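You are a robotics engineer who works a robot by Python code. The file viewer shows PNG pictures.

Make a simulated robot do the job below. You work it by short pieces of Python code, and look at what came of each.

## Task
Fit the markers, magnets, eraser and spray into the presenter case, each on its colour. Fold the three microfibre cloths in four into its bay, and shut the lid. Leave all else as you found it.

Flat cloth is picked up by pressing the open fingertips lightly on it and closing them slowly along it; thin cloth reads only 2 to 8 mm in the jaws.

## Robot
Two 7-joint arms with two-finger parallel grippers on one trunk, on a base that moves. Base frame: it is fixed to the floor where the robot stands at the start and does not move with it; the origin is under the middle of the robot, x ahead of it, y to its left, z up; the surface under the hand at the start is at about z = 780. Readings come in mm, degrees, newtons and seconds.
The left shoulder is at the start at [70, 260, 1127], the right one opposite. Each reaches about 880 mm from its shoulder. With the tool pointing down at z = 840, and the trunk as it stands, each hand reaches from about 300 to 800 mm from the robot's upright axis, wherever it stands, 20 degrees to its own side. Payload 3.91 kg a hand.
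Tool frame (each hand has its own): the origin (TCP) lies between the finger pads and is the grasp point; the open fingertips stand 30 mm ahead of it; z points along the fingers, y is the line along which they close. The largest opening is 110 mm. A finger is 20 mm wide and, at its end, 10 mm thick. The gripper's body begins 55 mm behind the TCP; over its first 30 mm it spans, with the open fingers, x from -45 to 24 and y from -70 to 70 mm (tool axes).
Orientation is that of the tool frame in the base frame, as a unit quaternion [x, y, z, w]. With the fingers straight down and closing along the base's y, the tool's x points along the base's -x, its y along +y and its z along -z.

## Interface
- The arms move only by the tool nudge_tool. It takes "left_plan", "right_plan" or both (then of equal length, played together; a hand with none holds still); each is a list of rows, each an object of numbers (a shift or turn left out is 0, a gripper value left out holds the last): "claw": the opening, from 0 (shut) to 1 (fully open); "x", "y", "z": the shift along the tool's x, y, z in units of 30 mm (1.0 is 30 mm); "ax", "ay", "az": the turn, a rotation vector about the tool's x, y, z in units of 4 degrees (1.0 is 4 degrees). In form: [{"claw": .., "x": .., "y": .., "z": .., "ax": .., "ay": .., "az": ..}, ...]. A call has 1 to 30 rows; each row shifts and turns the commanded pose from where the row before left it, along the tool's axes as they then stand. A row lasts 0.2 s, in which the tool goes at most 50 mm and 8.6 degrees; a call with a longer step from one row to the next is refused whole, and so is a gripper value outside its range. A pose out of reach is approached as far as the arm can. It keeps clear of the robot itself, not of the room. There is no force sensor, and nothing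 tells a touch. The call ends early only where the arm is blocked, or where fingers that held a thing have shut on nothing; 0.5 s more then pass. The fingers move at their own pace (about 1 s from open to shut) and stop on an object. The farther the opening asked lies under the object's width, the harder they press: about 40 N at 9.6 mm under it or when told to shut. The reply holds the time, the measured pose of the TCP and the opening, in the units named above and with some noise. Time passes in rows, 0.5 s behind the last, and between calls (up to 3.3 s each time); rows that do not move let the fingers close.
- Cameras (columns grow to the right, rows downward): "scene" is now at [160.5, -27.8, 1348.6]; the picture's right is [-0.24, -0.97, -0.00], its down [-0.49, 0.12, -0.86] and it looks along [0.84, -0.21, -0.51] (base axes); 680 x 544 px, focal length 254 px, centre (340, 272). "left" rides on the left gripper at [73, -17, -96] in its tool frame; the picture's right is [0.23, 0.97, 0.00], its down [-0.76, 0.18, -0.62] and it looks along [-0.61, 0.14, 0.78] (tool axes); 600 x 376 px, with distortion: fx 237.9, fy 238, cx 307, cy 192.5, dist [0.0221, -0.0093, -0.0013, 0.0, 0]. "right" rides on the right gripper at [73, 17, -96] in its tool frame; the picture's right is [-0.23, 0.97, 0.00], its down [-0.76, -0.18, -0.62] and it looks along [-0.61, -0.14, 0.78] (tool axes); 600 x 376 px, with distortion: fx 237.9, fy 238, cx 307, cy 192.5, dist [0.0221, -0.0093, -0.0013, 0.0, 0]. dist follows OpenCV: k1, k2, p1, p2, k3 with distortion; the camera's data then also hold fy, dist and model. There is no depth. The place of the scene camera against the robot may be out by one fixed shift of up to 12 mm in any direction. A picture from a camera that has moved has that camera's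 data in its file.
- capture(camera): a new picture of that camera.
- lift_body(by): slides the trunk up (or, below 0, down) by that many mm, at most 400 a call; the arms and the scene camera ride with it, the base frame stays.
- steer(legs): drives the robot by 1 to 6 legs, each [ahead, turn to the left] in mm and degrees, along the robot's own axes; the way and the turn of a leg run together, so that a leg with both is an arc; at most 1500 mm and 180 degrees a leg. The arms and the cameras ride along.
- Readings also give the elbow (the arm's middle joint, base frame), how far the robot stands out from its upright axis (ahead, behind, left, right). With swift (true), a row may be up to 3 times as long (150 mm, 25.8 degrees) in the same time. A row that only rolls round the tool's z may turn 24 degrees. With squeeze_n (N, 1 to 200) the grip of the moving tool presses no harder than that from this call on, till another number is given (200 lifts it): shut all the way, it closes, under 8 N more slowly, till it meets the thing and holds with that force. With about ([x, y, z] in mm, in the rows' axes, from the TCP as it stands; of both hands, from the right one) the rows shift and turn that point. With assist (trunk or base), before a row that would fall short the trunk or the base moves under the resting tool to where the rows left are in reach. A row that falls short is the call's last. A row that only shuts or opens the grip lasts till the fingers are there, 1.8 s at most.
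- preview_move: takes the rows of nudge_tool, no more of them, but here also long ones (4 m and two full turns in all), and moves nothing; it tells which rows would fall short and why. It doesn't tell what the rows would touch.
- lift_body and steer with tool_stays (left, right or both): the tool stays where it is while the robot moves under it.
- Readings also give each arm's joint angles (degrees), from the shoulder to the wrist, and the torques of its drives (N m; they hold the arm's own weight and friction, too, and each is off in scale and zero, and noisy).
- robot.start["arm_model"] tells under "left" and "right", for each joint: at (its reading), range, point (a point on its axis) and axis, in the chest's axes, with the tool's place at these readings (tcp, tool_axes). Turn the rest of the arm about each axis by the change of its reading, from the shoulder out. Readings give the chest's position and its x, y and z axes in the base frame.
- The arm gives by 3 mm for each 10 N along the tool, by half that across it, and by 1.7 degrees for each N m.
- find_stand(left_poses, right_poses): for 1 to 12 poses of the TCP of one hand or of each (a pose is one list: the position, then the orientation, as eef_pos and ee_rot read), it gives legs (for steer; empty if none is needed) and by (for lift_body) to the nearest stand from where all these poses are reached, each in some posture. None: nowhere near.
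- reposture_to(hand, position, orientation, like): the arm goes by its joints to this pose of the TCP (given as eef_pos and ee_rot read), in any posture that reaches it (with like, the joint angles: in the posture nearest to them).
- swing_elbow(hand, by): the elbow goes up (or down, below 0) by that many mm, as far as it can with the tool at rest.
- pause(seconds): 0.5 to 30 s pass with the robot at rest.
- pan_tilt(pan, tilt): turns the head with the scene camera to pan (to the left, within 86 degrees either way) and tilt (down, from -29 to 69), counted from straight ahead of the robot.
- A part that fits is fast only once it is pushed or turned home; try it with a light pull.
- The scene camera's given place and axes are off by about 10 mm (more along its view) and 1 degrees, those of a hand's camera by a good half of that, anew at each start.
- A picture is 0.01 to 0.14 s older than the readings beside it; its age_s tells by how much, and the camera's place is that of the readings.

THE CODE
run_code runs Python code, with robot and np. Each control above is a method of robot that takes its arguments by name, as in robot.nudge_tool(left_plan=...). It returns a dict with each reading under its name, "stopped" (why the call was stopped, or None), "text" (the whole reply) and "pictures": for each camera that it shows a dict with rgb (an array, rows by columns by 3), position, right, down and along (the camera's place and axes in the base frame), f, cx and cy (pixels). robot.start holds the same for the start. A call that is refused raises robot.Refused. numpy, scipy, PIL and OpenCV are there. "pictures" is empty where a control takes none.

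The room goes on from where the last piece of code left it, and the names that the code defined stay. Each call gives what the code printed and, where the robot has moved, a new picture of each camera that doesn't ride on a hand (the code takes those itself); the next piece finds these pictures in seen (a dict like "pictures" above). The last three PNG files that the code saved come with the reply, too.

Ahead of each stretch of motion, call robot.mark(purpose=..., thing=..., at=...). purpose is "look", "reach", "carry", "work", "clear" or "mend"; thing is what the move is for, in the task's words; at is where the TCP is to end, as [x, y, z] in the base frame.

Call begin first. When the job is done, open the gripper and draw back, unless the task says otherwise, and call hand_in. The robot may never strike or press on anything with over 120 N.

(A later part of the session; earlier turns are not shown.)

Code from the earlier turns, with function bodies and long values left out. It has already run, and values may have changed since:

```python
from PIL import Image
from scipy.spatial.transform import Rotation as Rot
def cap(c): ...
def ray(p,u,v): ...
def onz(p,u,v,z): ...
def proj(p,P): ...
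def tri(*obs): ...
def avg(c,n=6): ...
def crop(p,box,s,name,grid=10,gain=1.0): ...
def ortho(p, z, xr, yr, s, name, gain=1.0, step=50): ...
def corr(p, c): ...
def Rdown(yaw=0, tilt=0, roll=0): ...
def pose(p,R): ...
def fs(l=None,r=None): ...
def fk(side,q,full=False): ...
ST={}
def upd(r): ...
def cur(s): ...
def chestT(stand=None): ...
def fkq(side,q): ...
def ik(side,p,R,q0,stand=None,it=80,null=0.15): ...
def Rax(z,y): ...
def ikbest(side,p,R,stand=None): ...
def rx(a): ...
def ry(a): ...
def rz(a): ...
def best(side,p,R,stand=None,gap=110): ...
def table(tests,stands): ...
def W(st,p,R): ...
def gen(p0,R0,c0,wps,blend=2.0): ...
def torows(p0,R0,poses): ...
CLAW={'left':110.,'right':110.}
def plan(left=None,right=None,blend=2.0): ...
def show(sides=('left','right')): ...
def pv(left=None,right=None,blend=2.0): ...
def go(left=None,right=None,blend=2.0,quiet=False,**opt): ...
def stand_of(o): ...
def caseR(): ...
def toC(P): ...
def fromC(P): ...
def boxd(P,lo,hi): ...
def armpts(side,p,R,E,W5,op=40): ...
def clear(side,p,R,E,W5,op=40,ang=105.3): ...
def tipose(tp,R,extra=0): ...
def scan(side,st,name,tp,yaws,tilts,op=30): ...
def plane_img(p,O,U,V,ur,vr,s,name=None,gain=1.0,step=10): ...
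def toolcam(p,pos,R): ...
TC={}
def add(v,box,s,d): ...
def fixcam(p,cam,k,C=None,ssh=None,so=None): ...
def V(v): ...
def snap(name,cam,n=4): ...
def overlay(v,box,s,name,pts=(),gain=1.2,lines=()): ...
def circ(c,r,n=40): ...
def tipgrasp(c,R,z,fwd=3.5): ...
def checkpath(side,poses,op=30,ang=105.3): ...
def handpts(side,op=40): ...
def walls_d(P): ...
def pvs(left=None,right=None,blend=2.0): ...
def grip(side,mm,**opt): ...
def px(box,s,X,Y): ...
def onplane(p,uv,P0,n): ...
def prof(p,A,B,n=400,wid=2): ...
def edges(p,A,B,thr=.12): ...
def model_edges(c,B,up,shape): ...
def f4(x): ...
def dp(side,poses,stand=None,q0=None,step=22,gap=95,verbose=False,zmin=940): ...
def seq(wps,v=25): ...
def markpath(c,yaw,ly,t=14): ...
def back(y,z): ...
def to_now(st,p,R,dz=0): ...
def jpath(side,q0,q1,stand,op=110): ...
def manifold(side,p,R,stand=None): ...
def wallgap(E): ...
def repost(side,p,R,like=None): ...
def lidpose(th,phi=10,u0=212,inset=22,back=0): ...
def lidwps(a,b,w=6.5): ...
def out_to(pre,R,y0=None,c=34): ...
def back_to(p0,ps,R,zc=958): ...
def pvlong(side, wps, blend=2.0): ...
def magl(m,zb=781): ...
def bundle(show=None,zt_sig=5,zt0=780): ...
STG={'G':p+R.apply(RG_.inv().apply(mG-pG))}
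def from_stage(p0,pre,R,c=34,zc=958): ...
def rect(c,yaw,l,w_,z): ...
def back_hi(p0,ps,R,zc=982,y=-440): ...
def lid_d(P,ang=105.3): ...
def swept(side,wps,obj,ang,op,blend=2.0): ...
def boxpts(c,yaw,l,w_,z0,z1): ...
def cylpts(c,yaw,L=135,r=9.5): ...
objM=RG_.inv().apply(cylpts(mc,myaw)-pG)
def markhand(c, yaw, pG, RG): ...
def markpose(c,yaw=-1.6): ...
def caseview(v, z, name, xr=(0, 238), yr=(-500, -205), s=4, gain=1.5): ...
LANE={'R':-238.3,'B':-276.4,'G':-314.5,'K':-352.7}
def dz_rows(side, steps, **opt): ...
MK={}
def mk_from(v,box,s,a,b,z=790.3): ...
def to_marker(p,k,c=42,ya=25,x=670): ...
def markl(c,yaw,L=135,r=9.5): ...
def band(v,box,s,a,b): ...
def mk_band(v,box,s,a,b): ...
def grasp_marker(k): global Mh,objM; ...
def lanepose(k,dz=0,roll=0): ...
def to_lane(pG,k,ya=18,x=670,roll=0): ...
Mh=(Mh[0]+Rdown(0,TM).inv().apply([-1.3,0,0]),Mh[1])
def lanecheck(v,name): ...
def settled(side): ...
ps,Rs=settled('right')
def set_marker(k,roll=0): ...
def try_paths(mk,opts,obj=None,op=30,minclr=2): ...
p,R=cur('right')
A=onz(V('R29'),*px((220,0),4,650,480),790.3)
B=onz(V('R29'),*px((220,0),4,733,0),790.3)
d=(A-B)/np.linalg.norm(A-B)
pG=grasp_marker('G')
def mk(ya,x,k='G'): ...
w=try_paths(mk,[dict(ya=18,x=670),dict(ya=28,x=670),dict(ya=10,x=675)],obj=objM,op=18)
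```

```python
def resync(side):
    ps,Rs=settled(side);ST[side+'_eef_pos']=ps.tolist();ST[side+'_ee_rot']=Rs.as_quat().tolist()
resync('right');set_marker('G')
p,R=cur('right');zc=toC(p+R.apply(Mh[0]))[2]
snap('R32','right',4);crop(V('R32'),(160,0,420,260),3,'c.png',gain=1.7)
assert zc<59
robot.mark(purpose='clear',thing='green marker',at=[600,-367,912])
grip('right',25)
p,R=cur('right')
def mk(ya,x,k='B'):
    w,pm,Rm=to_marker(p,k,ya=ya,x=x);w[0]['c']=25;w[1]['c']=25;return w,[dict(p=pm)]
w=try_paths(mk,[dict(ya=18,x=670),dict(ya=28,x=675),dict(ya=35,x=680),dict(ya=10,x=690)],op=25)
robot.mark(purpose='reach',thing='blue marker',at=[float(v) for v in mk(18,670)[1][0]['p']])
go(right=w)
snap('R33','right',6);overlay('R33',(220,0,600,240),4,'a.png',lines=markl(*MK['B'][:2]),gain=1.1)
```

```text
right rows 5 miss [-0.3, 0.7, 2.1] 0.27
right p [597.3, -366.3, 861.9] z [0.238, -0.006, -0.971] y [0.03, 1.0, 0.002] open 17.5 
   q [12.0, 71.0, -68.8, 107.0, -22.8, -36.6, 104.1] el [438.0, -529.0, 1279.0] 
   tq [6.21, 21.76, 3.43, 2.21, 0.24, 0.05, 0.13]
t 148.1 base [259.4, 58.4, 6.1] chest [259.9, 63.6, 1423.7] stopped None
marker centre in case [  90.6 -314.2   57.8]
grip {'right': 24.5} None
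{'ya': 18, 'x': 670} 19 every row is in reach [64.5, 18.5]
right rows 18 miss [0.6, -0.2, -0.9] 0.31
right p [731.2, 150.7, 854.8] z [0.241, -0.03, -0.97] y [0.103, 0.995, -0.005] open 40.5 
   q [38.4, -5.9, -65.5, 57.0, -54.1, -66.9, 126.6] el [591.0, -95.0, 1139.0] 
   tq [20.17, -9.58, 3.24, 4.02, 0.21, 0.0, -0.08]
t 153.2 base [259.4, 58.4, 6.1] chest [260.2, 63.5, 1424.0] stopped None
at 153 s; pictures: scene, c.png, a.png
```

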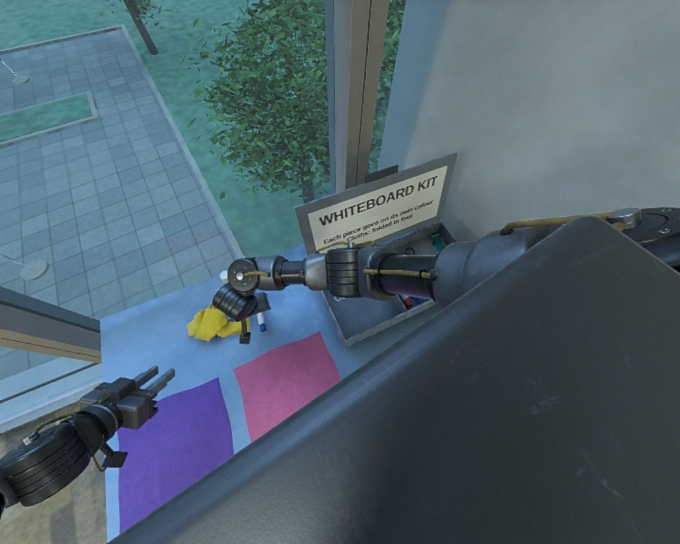

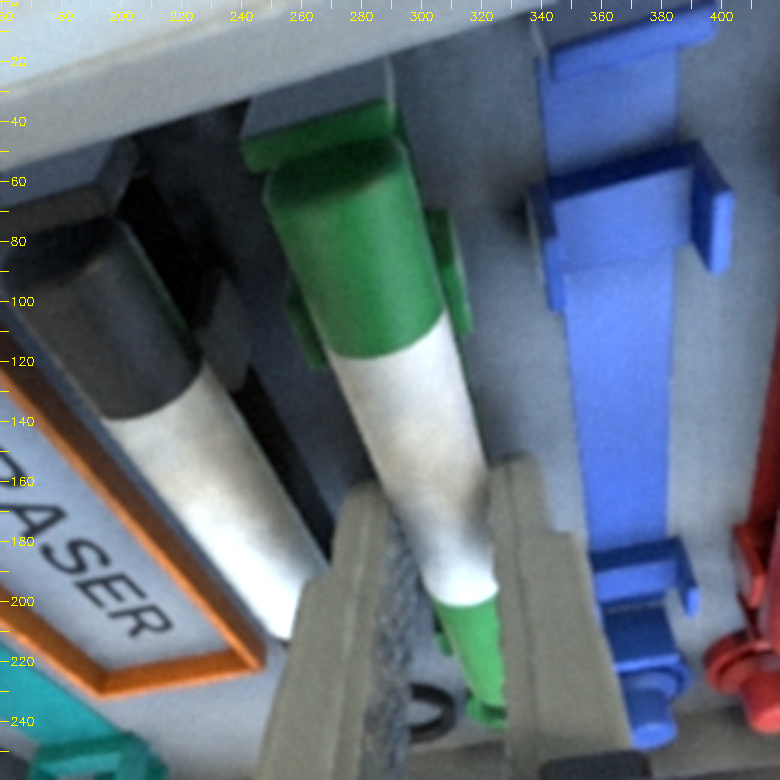

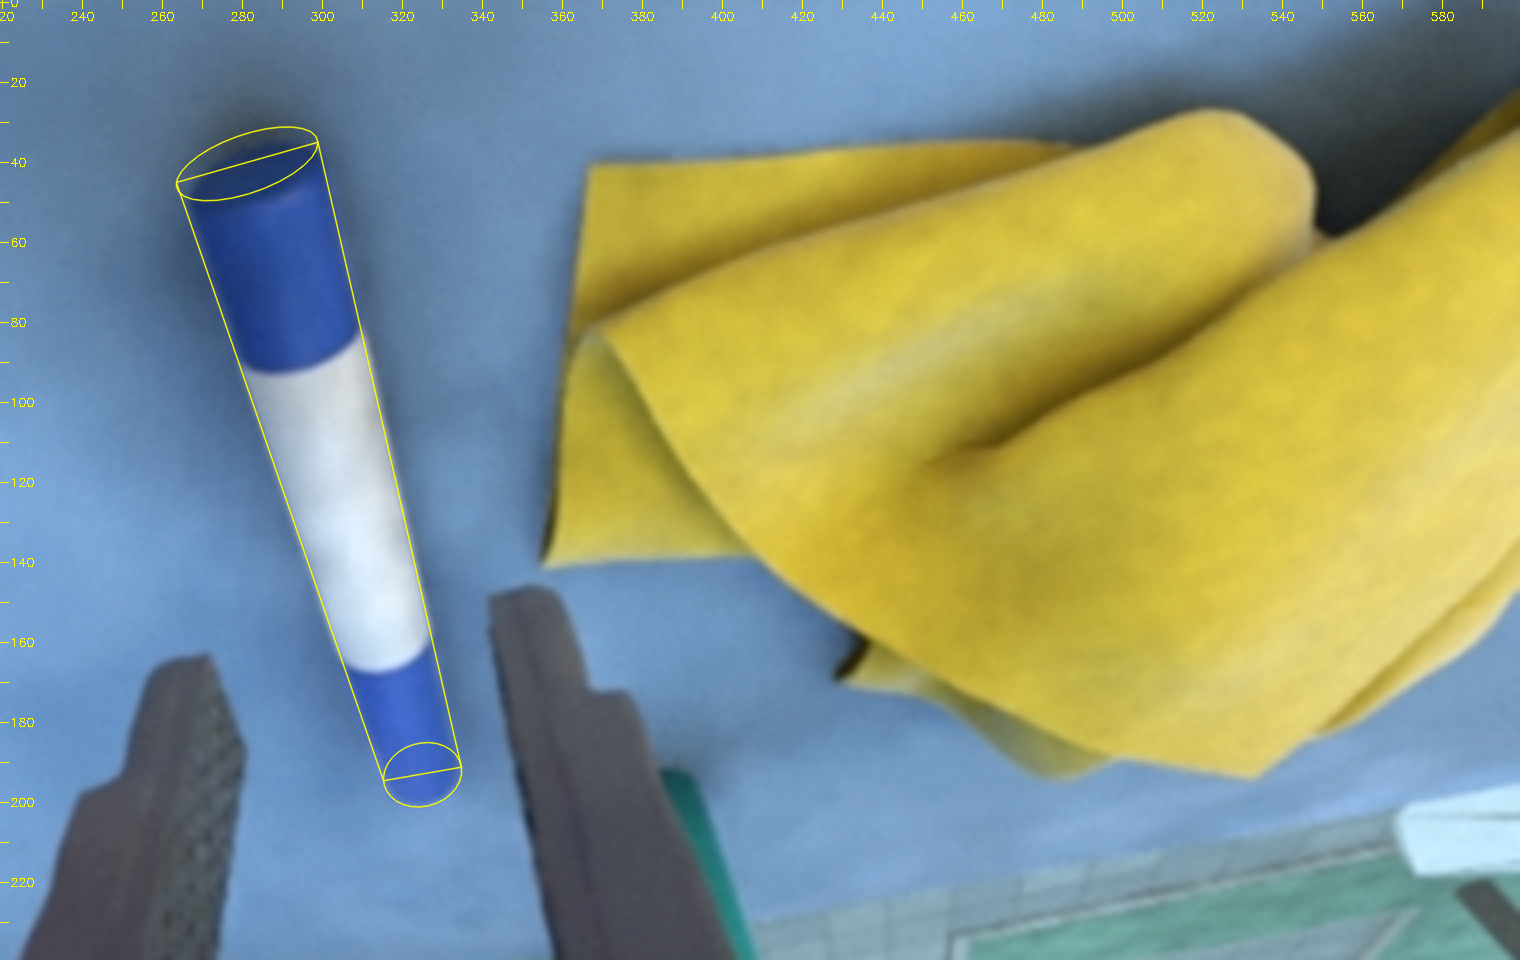

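```python
MK['B']=(np.array([748.3,149.2,790.3]),-6.2,135);CLAW['right']=33
pG=grasp_marker('B')
snap('R34','right',4);overlay('R34',(200,0,440,280),3,'c.png',lines=markl(*MK['B'][:2]),gain=1.2)
def mk(ya,x,k='B'): return to_lane(pG,k,ya,x),[dict(zip(('p','R'),lanepose(k)))]
w=try_paths(mk,[dict(ya=18,x=665),dict(ya=28,x=670),dict(ya=10,x=675),dict(ya=35,x=670)],obj=objM,op=18)
robot.mark(purpose='carry',thing='blue marker',at=[float(v) for v in lanepose('B')[0]])
go(right=w)
snap('R35','right',6);lanecheck('R35','a.png')
```

```text
right rows 4 miss [0.1, -0.4, 0.1] 0.25
grip {'right': 17.5} None
[ 0.3 -0.  25.2]
{'ya': 18, 'x': 665} 18 every row is in reach [71.3, 25.0, 27.3, 15.8]
right rows 17 miss [-2.1, -0.2, 0.6] 0.27
right p [596.4, -329.1, 892.8] z [0.246, -0.007, -0.969] y [0.026, 1.0, -0.001] open 17.5 
   q [30.9, 71.6, -89.1, 115.9, -24.7, -43.7, 114.2] el [472.0, -527.0, 1296.0] 
   tq [8.37, 17.85, 3.59, 2.89, 0.24, -0.13, 0.02]
t 159.7 base [259.4, 58.4, 6.1] chest [259.8, 63.2, 1423.7] stopped None
marker centre in case [  89.1 -277.1   88.3]
at 160 s; pictures: scene, c.png, a.png
```

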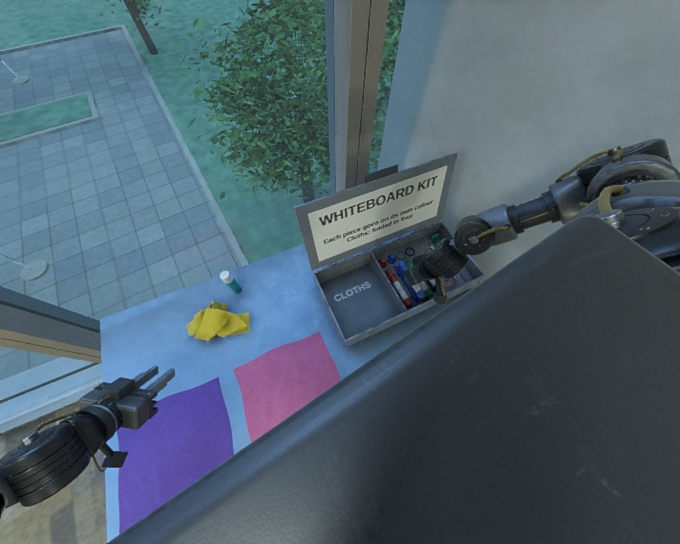

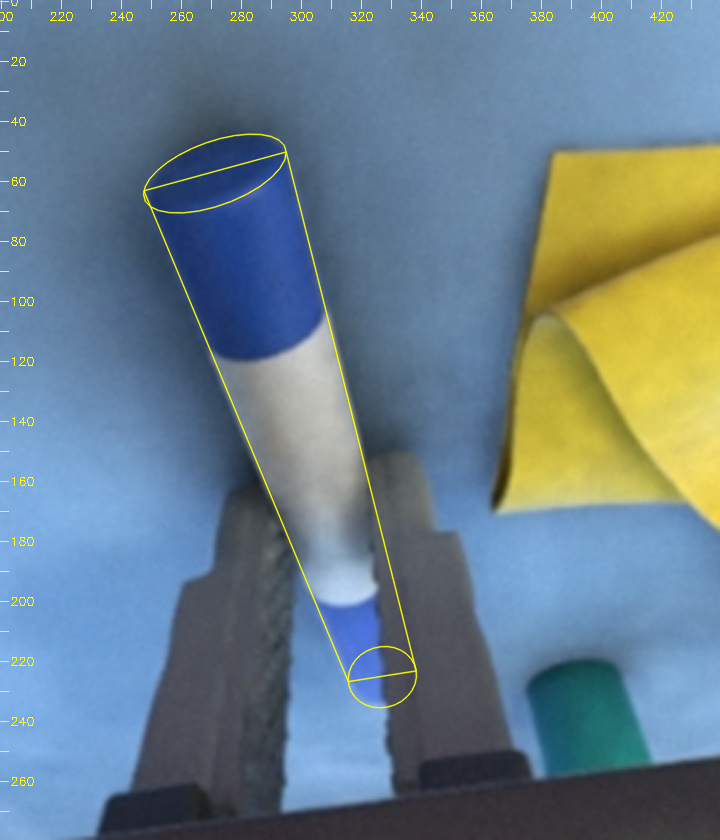

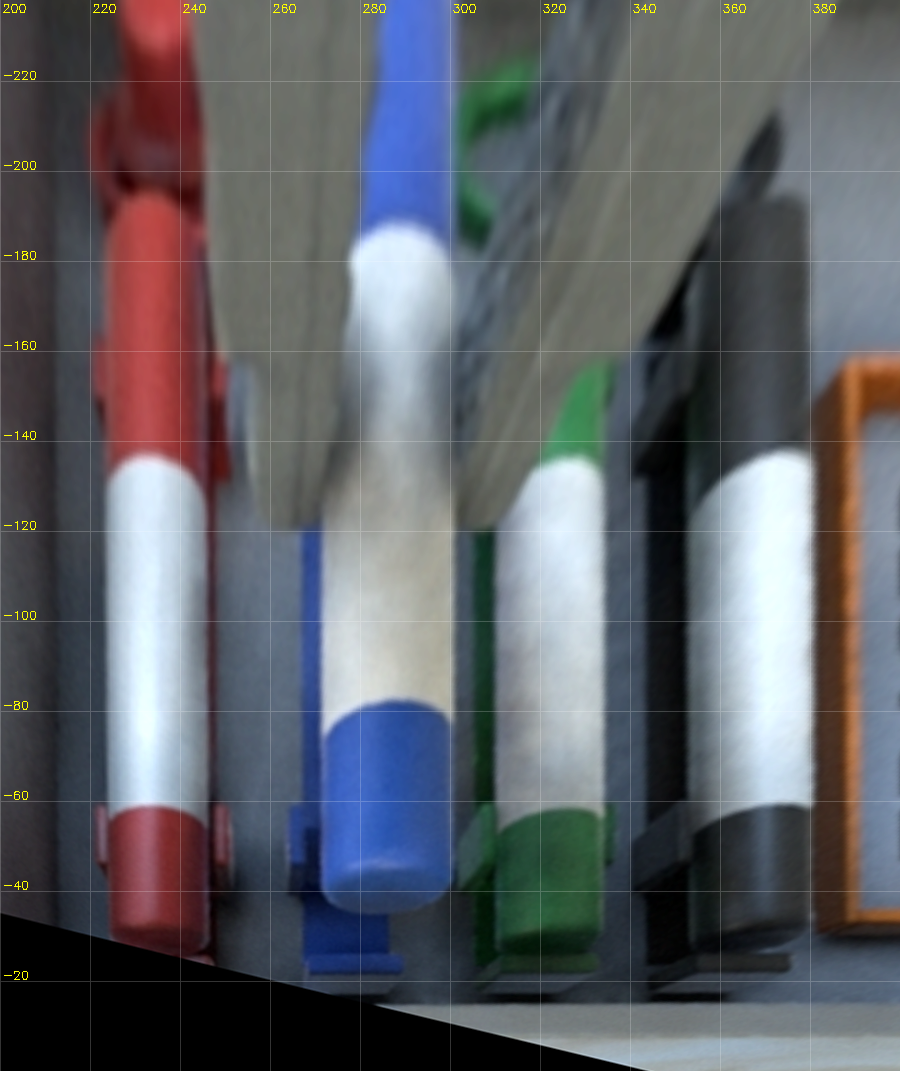

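```python
resync('right');set_marker('B')
p,R=cur('right');zc=toC(p+R.apply(Mh[0]))[2]
snap('R36','right',4);crop(V('R36'),(160,0,420,260),3,'c.png',gain=1.7)
assert zc<59
robot.mark(purpose='clear',thing='blue marker',at=[600,-329,912])
grip('right',25)
p,R=cur('right')
Rg=Rdown(-1.6,18);zg=Rg.as_matrix()[:,2]
def case_to_stage(p,pre,R,c,tilt=38,c0=25):
    return [dict(p=p+[-6,0,50],v=25,c=c0),dict(p=(min(p[0]-50,590),p[1]*.7+pre[1]*.3,928),R=Rdown(0,28)),dict(p=(470,pre[1],925),R=Rdown(0,tilt),c=c),dict(p=(pre[0]+5,pre[1],895),R=Rdown(0,26)),dict(p=pre,R=R)]
mG=STG['G']+[0,-.6,1.2];pg=tipgrasp(mG,Rg,795.2,fwd=3)
w=try_paths(lambda tilt:(case_to_stage(p,pg-35*zg,Rg,34,tilt),[dict(p=pg)]),[dict(tilt=32),dict(tilt=40),dict(tilt=48)],op=25)
robot.mark(purpose='reach',thing='green magnet',at=[float(v) for v in pg])
go(right=w)
snap('R37','right',6);overlay('R37',(230,60,460,200),5,'a.png',lines=magl(mG)+magl(STG['K']),gain=1.4)
```

```text
right rows 6 miss [0.4, 0.5, 2.1] 0.13
right p [598.9, -328.4, 862.3] z [0.24, -0.005, -0.971] y [0.028, 1.0, 0.001] open 17.5 
   q [30.9, 68.3, -92.3, 110.0, -20.3, -41.5, 111.8] el [480.0, -516.0, 1278.0] 
   tq [6.76, 15.61, 2.37, 1.97, 0.13, 0.25, 0.0]
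t 161.2 base [259.4, 58.4, 6.1] chest [259.6, 64.2, 1423.4] stopped None
marker centre in case [  91.4 -276.3   57.8]
grip {'right': 24.5} None
{'tilt': 32} 12 every row is in reach [135.5, 24.8]
right rows 11 miss [-0.4, 0.2, 0.9] 0.19
right p [401.1, -421.1, 857.9] z [0.306, -0.01, -0.952] y [0.029, 1.0, -0.002] open 32.8 
   q [-1.4, 76.3, -104.0, 108.8, 38.5, -30.6, 80.8] el [386.0, -547.0, 1305.0] 
   tq [-1.03, 24.59, -1.76, 2.21, 0.37, 0.06, 0.06]
t 164.8 base [259.4, 58.4, 6.1] chest [260.1, 63.2, 1423.3] stopped None
at 165 s; pictures: scene, c.png, a.png
```

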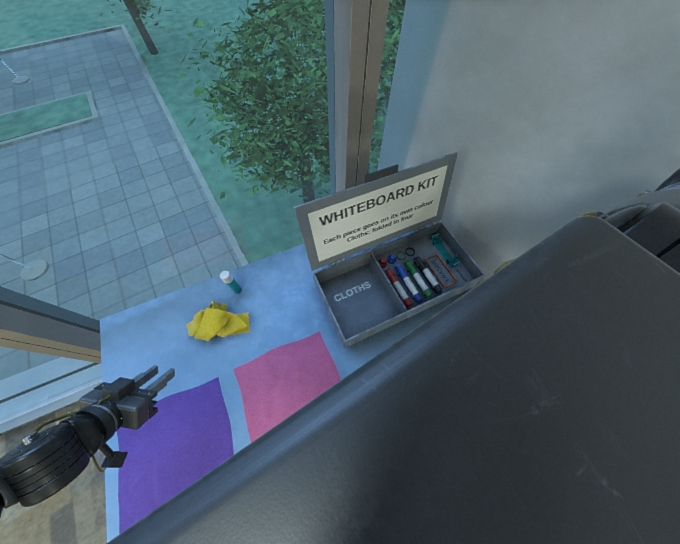

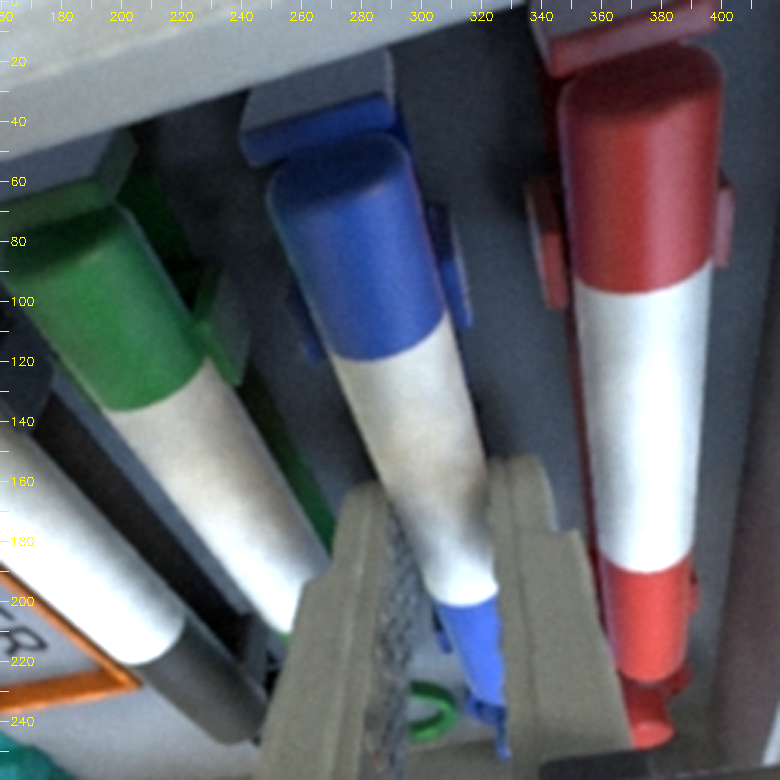

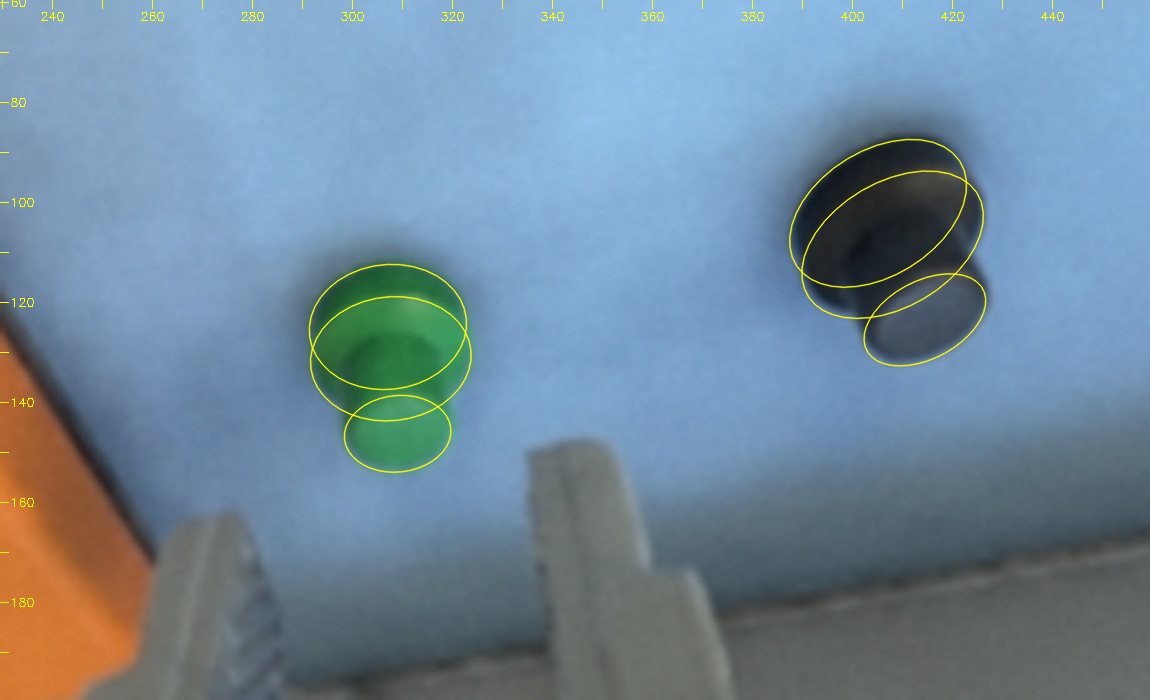

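```python
import inspect
robot.mark(purpose='reach',thing='green magnet',at=[float(v) for v in pg])
resync('right'); go(right=[dict(p=pg,R=Rg,v=24)]); grip('right',0,squeeze_n=25)
p=snap('R38','right');Image.fromarray(p['rgb']).resize((1200,752)).save('a.png')
snap('S10','scene');caseview('S10',41.2,'b.png')
```

```text
right rows 4 miss [0.7, 0.3, -0.1] 0.17
right p [413.0, -421.3, 823.6] z [0.306, -0.008, -0.952] y [0.028, 1.0, 0.0] open 32.8 
   q [0.0, 72.3, -102.3, 102.1, 34.0, -29.5, 84.7] el [389.0, -538.0, 1279.0] 
   tq [-1.27, 24.66, -2.19, 1.68, 0.4, -0.04, 0.03]
t 165.9 base [259.4, 58.4, 6.1] chest [260.1, 63.1, 1423.2] stopped None
grip {'right': 14.5} None
at 167 s; pictures: scene, a.png, b.png
```

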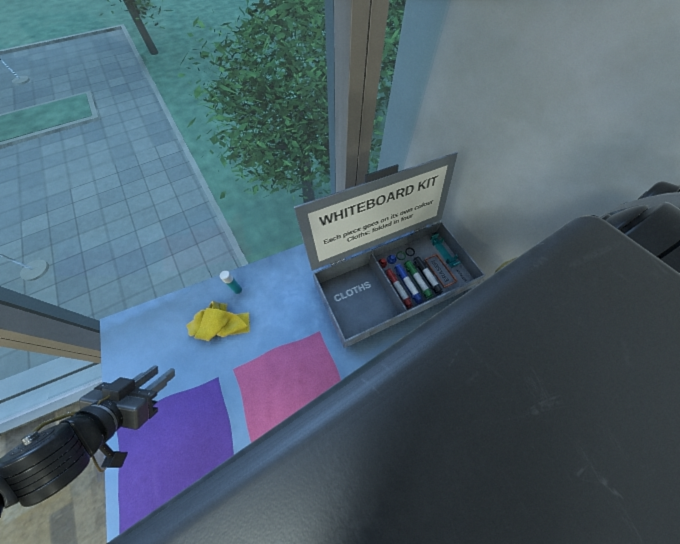

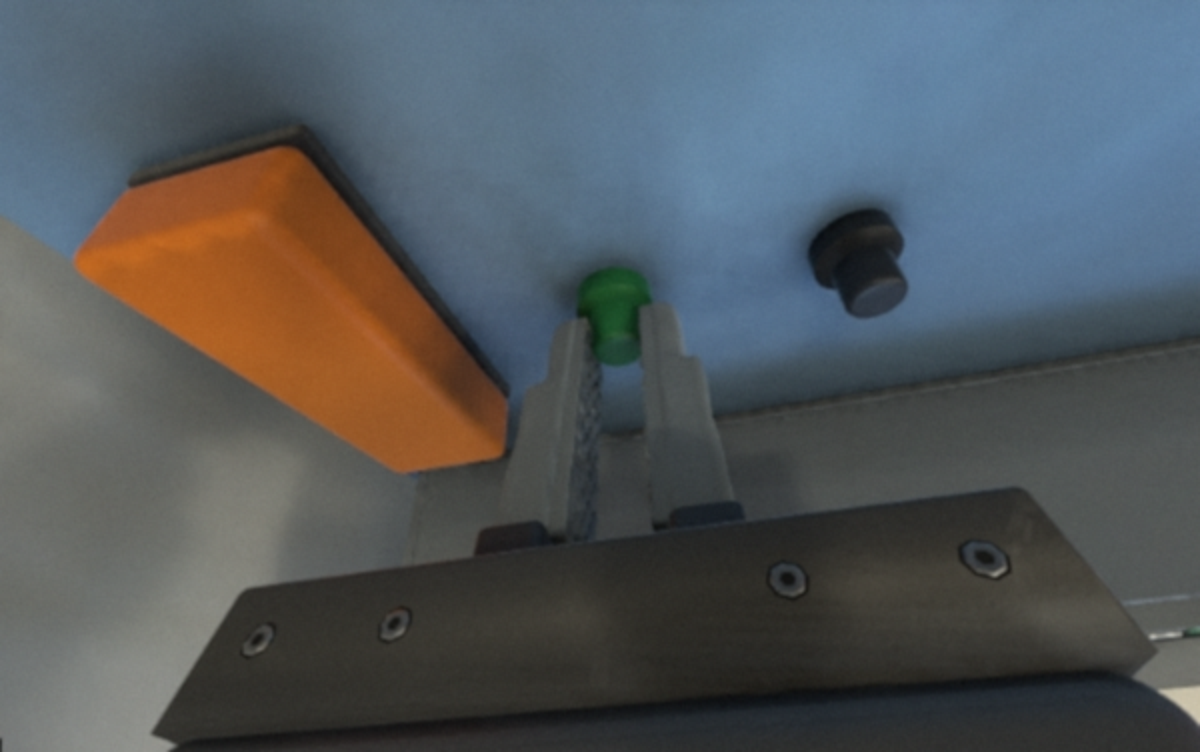

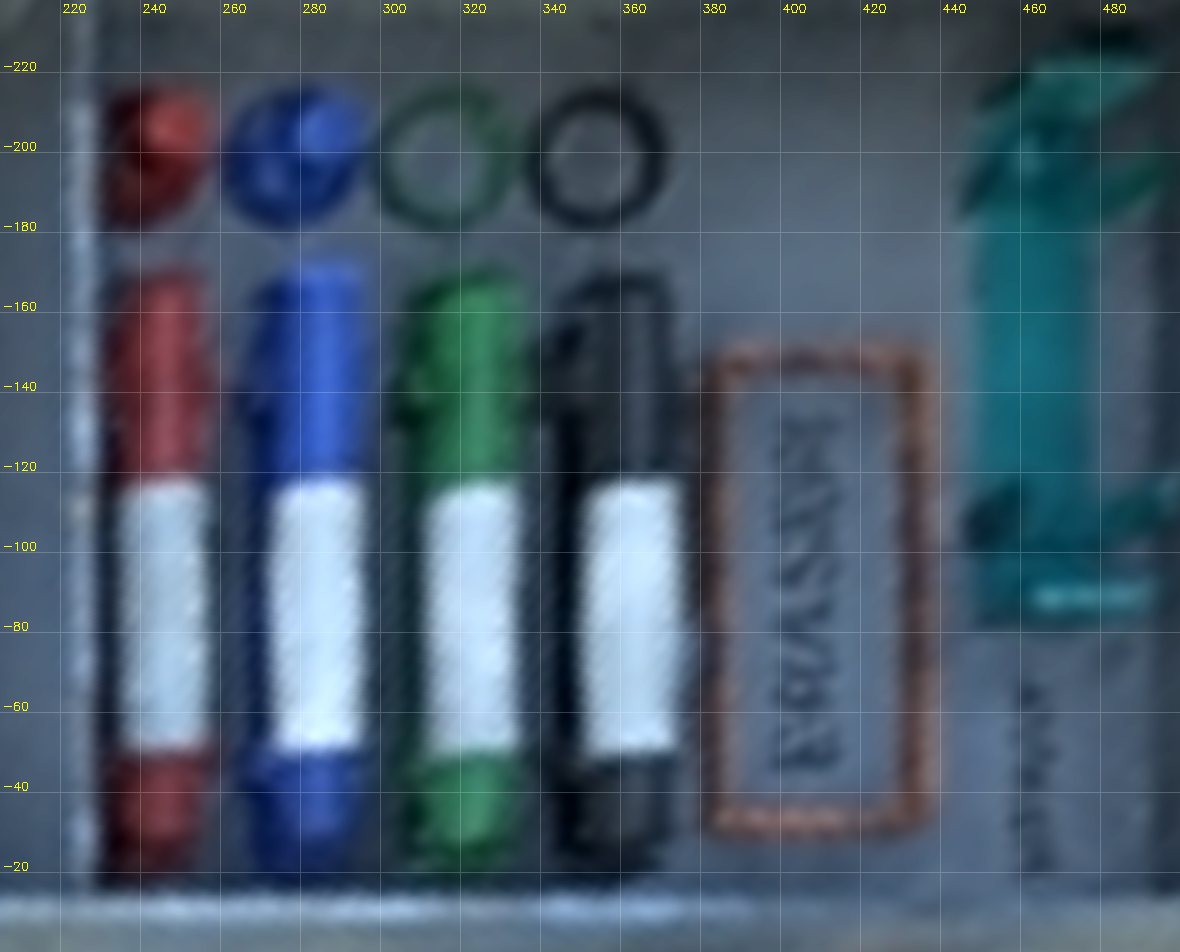

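```python
p0,R0=settled('right');print(p0)
ringG=fromC([198.3,-315.3,41.2]);ringK=fromC([198.3,-353.2,41.2]);print(ringG,ringK)
mb=np.array([mG[0],mG[1],780.8])
off=R0.inv().apply(mb-p0);print('off',off)
obj=R0.inv().apply(np.r_[circ(mb,12,12),circ(mb+[0,0,22],8,12)]-p0)
Rp=Rg;pp=ringG-Rp.apply(off);pre=pp+[0,0,26];print(pp)
resync('right')
def mk(t1=34,t2=38,zc=930,t3=26):
    w=[dict(p=p0+[-2,0,40],R=Rdown(-1,20),v=30),dict(p=(432,p0[1]+2,zc-18),R=Rdown(0,t1)),dict(p=(485,p0[1]+8,zc),R=Rdown(0,t2)),dict(p=(pre[0]-40,pre[1]-6,zc-10),R=Rdown(0,t3)),dict(p=pre,R=Rp,v=30)]
    return w,[dict(p=pp,v=10)]
for o in [dict(),dict(t1=30,t2=32),dict(t1=40,t2=42)]:
    w,fin=mk(**o);print(o,pvs(right=w+fin),swept('right',w+fin,obj,105.3,16))
```

```text
[ 413.35978859 -421.3400324   823.65402061]
[ 710.41899312 -370.51393023  821.2       ] [ 709.36076302 -408.39915359  821.2       ]
off [ 8.4302383  -0.08663432 42.33954453]
[ 705.35738153 -370.28587851  864.07238662]
{} 15 every row is in reach [33.4, 22.0, 37.2, 15.0]
{'t1': 30, 't2': 32} 15 every row is in reach [33.6, 22.0, 37.1, 13.7]
{'t1': 40, 't2': 42} 16 every row is in reach [33.4, 22.0, 37.1, 14.3]
at 167 s; pictures: scene
```

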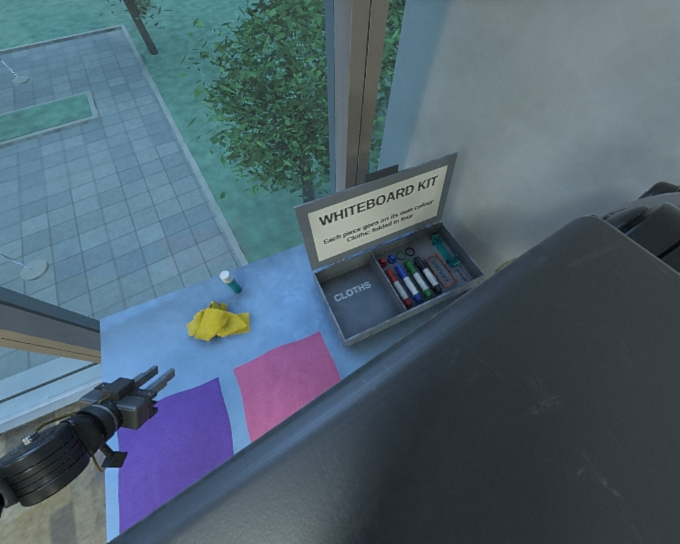

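```python
robot.mark(purpose='carry',thing='green magnet',at=[float(v) for v in pp])
w,fin=mk();go(right=w)
snap('R39','right');p1,R1=settled('right');mb1=p1+R1.apply(off);print('base',mb1,toC(mb1),ST['right_opening'])
box=(230,90,400,230)
overlay('R39',box,7,'a.png',gain=1.6,lines=magl(mb1,mb1[2])+[circ(ringG+[0,0,5],14),circ(ringG+[0,0,5],16.5),circ(ringK+[0,0,5],14),circ(ringK+[0,0,5],16.5)])
crop(V('R39'),box,7,'b.png',gain=1.8)
caseview('R39',46.2,'c.png')
```

```text
right rows 13 miss [-0.1, -0.7, 0.3] 0.45
right p [705.3, -371.0, 890.4] z [0.308, -0.005, -0.951] y [0.034, 0.999, 0.005] open 14.5 
   q [35.5, 68.4, -80.8, 99.4, -30.7, -31.0, 109.9] el [495.0, -515.0, 1290.0] 
   tq [11.94, 18.26, 5.51, 1.56, 0.52, -0.14, 0.03]
t 170.4 base [259.4, 58.4, 6.1] chest [260.1, 63.1, 1423.6] stopped None
base [ 710.71490505 -371.13410051  847.61894788] [ 198.61311272 -315.91166613   67.61894788] 14.5
at 170 s; pictures: scene, a.png, b.png, c.png
```

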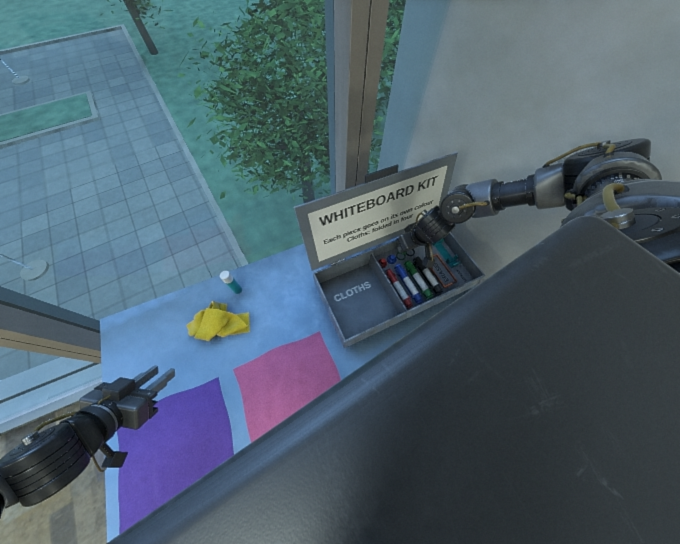

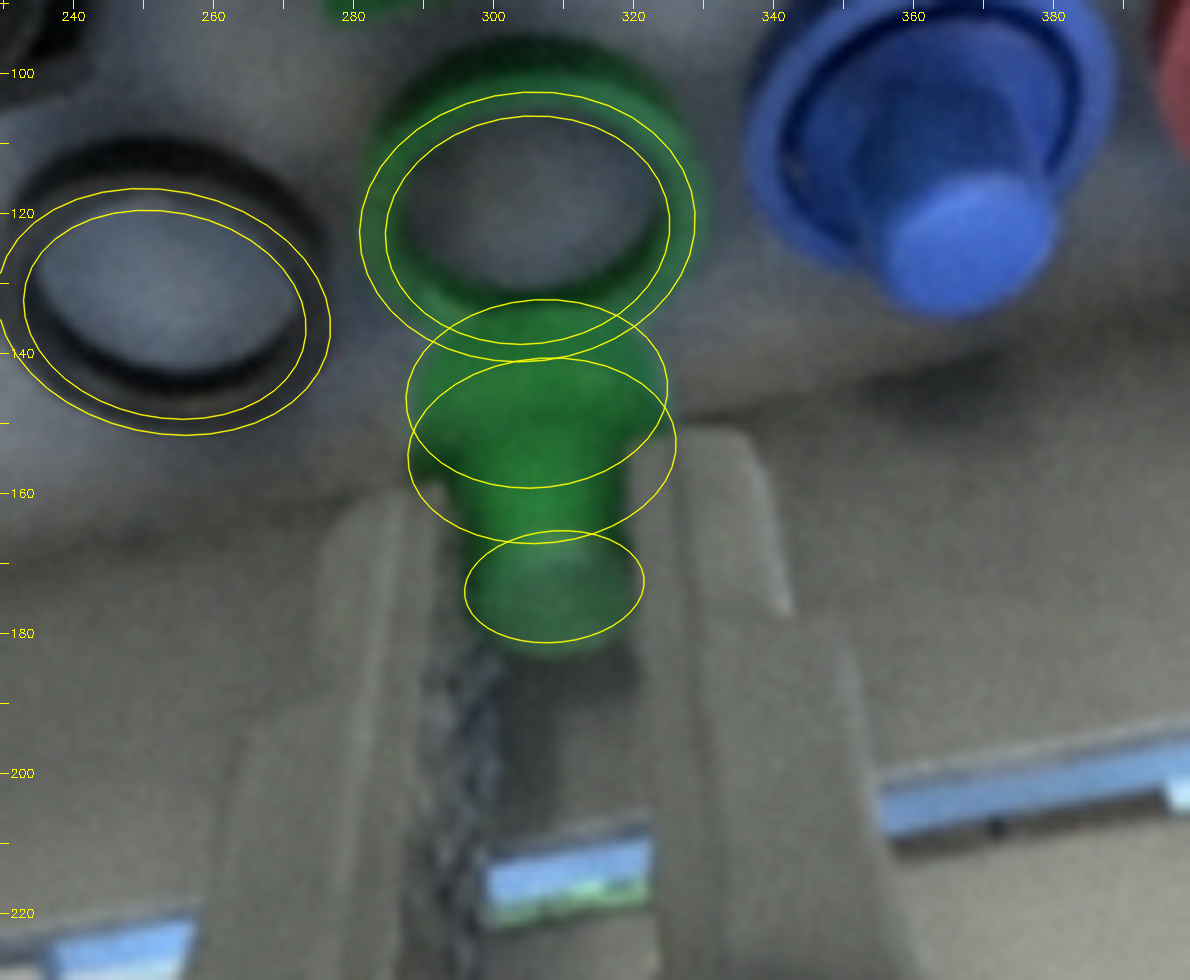

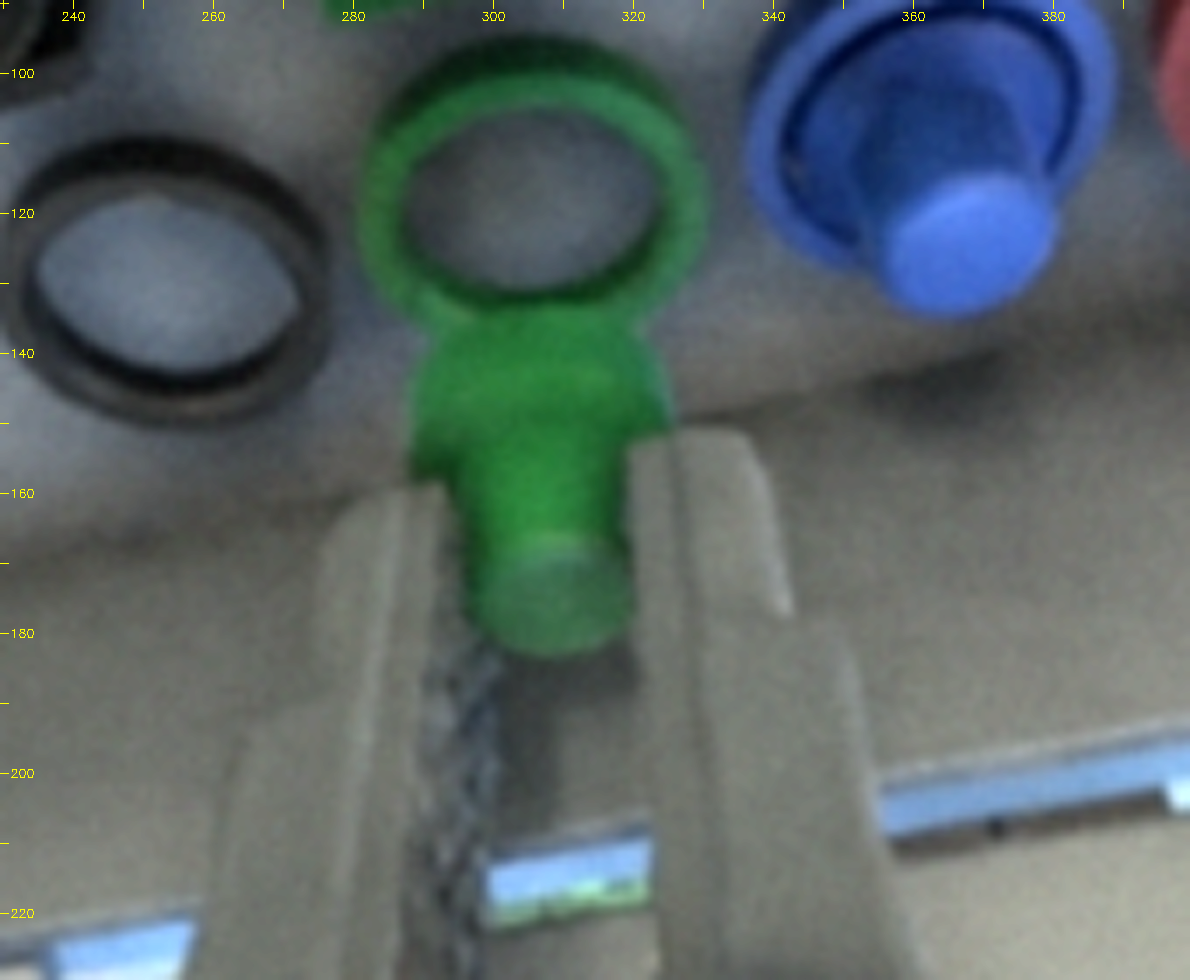

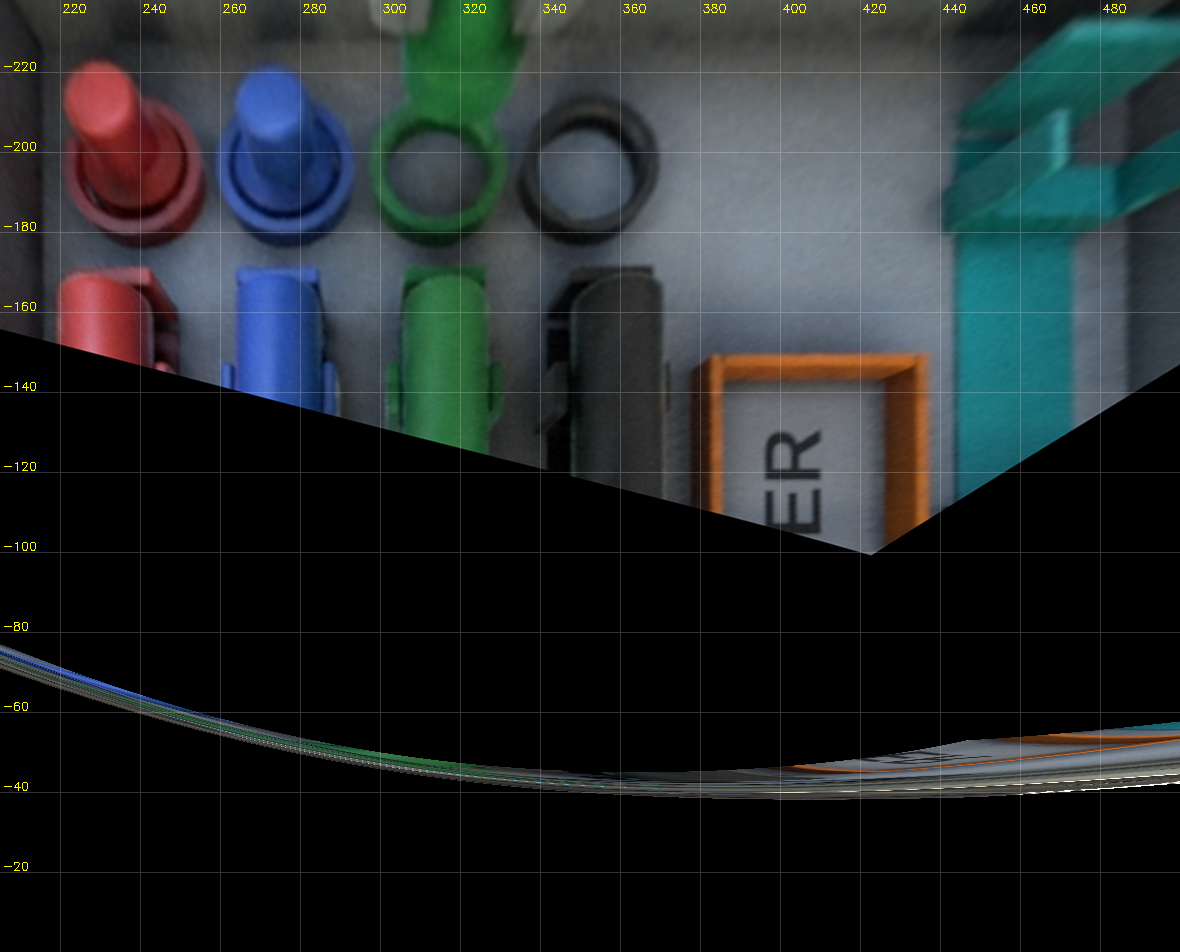

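```python
ringG=fromC([196.7,-314.8,41.2]);ringK=fromC([196.7,-352.6,41.2])
resync('right');p1,R1=cur('right');pp=ringG-R1.apply(off)+[0,0,-0.8]
robot.mark(purpose='carry',thing='green magnet',at=[float(v) for v in pp])
go(right=[dict(p=pp+[0,0,14],v=14),dict(p=pp,v=8)])
snap('R40','right');p2,R2=settled('right');mb2=p2+R2.apply(off);print(toC(mb2))
box=(230,90,400,230);crop(V('R40'),box,7,'a.png',gain=1.8)
```

```text
right rows 5 miss [-0.5, 0.8, 0.3] 0.24
right p [703.3, -369.1, 863.6] z [0.308, -0.003, -0.951] y [0.031, 0.999, 0.007] open 14.5 
   q [33.1, 65.8, -81.4, 95.2, -26.6, -30.2, 107.1] el [497.0, -507.0, 1273.0] 
   tq [11.11, 17.05, 4.5, 1.3, 0.53, 0.03, 0.02]
t 171.6 base [259.4, 58.4, 6.1] chest [260.1, 63.2, 1423.6] stopped None
[ 196.56459499 -314.04878054   40.85270424]
at 172 s; pictures: scene, a.png
```

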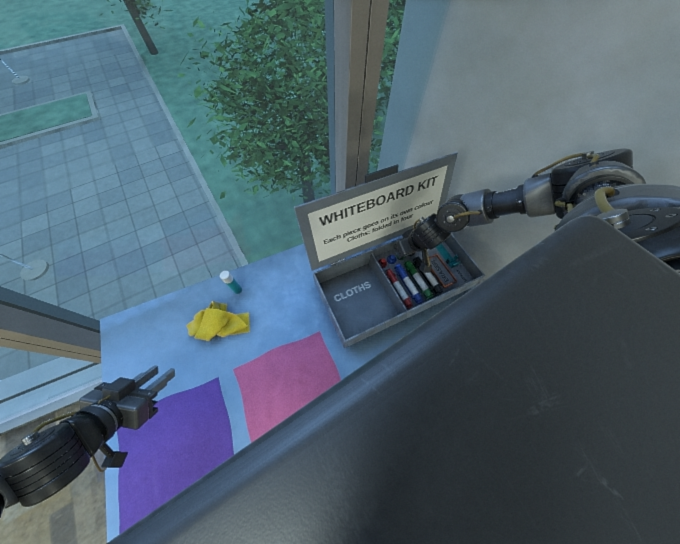

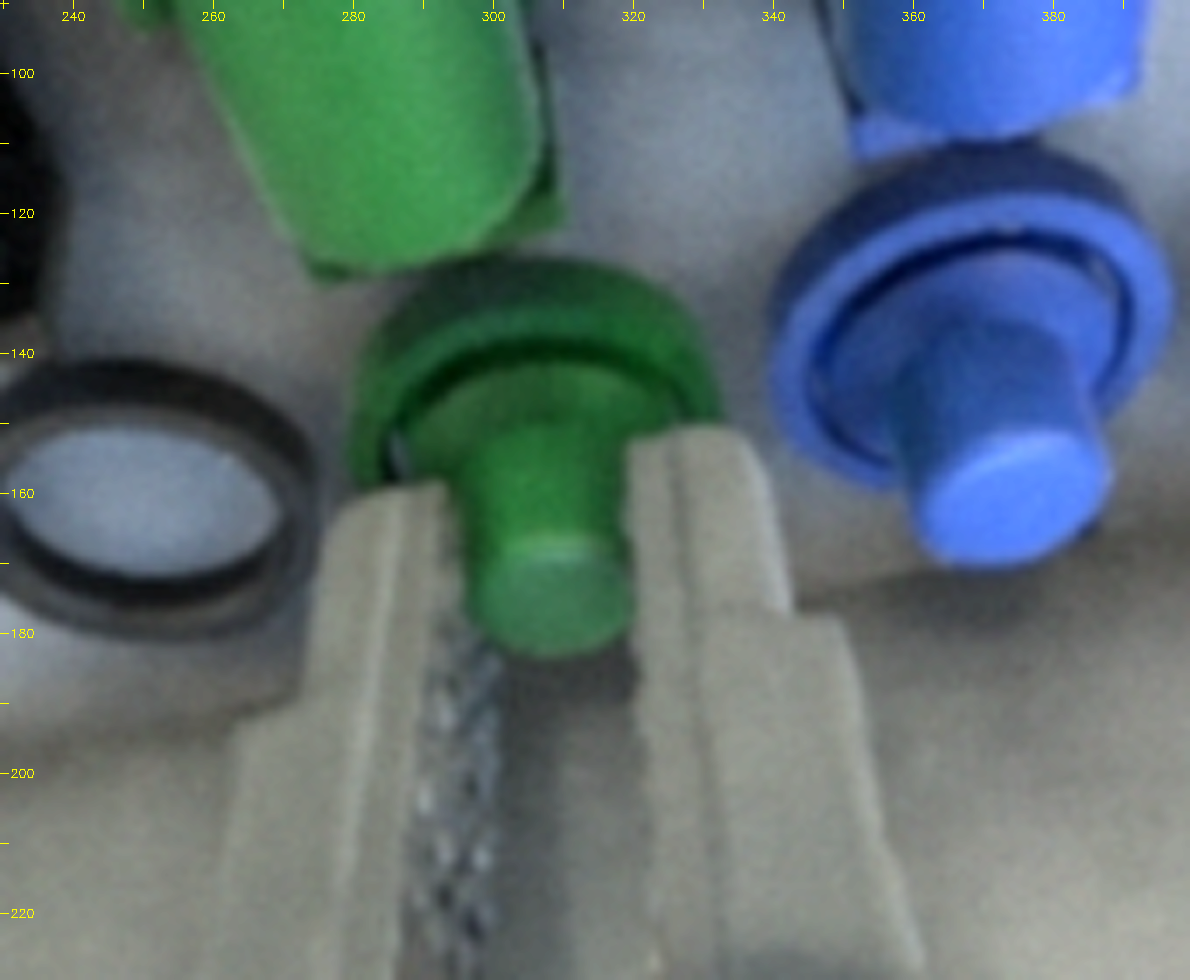

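```python
mK=onz(V('R38'),438.8,148.3,802.6);print(mK,STG['K'])
overlay('R38',(380,80,480,180),9,'a.png',gain=1.6,lines=magl(mK))
p0,R0=cur('right');pg=tipgrasp(mK,Rg,795.2,fwd=3);print(pg)
def mk(t1=32,t2=30,zc=928):
    return [dict(p=p0+[-8,0,40],v=30),dict(p=(640,-362,zc),R=Rdown(0,27),c=34),dict(p=(480,pg[1],zc),R=Rdown(0,t1)),dict(p=(425,pg[1],zc-22),R=Rdown(0,t2)),dict(p=pg-32*zg,R=Rg),dict(p=pg,v=20)]
for o in [dict(),dict(t1=38,t2=36),dict(t1=44,t2=42)]:
    w=mk(**o);print(o,pvs(right=w),swept('right',w,None,105.3,34))
```

```text
[ 420.33306208 -349.26888979  802.6       ] [ 420.19818964 -350.20889961  801.48951864]
[ 414.06499702 -349.09380688  823.73169549]
{} 13 every row is in reach [39.5, 24.5]
{'t1': 38, 't2': 36} 14 every row is in reach [39.4, 24.5]
{'t1': 44, 't2': 42} 15 every row is in reach [39.4, 24.5]
at 172 s; pictures: scene, a.png
```

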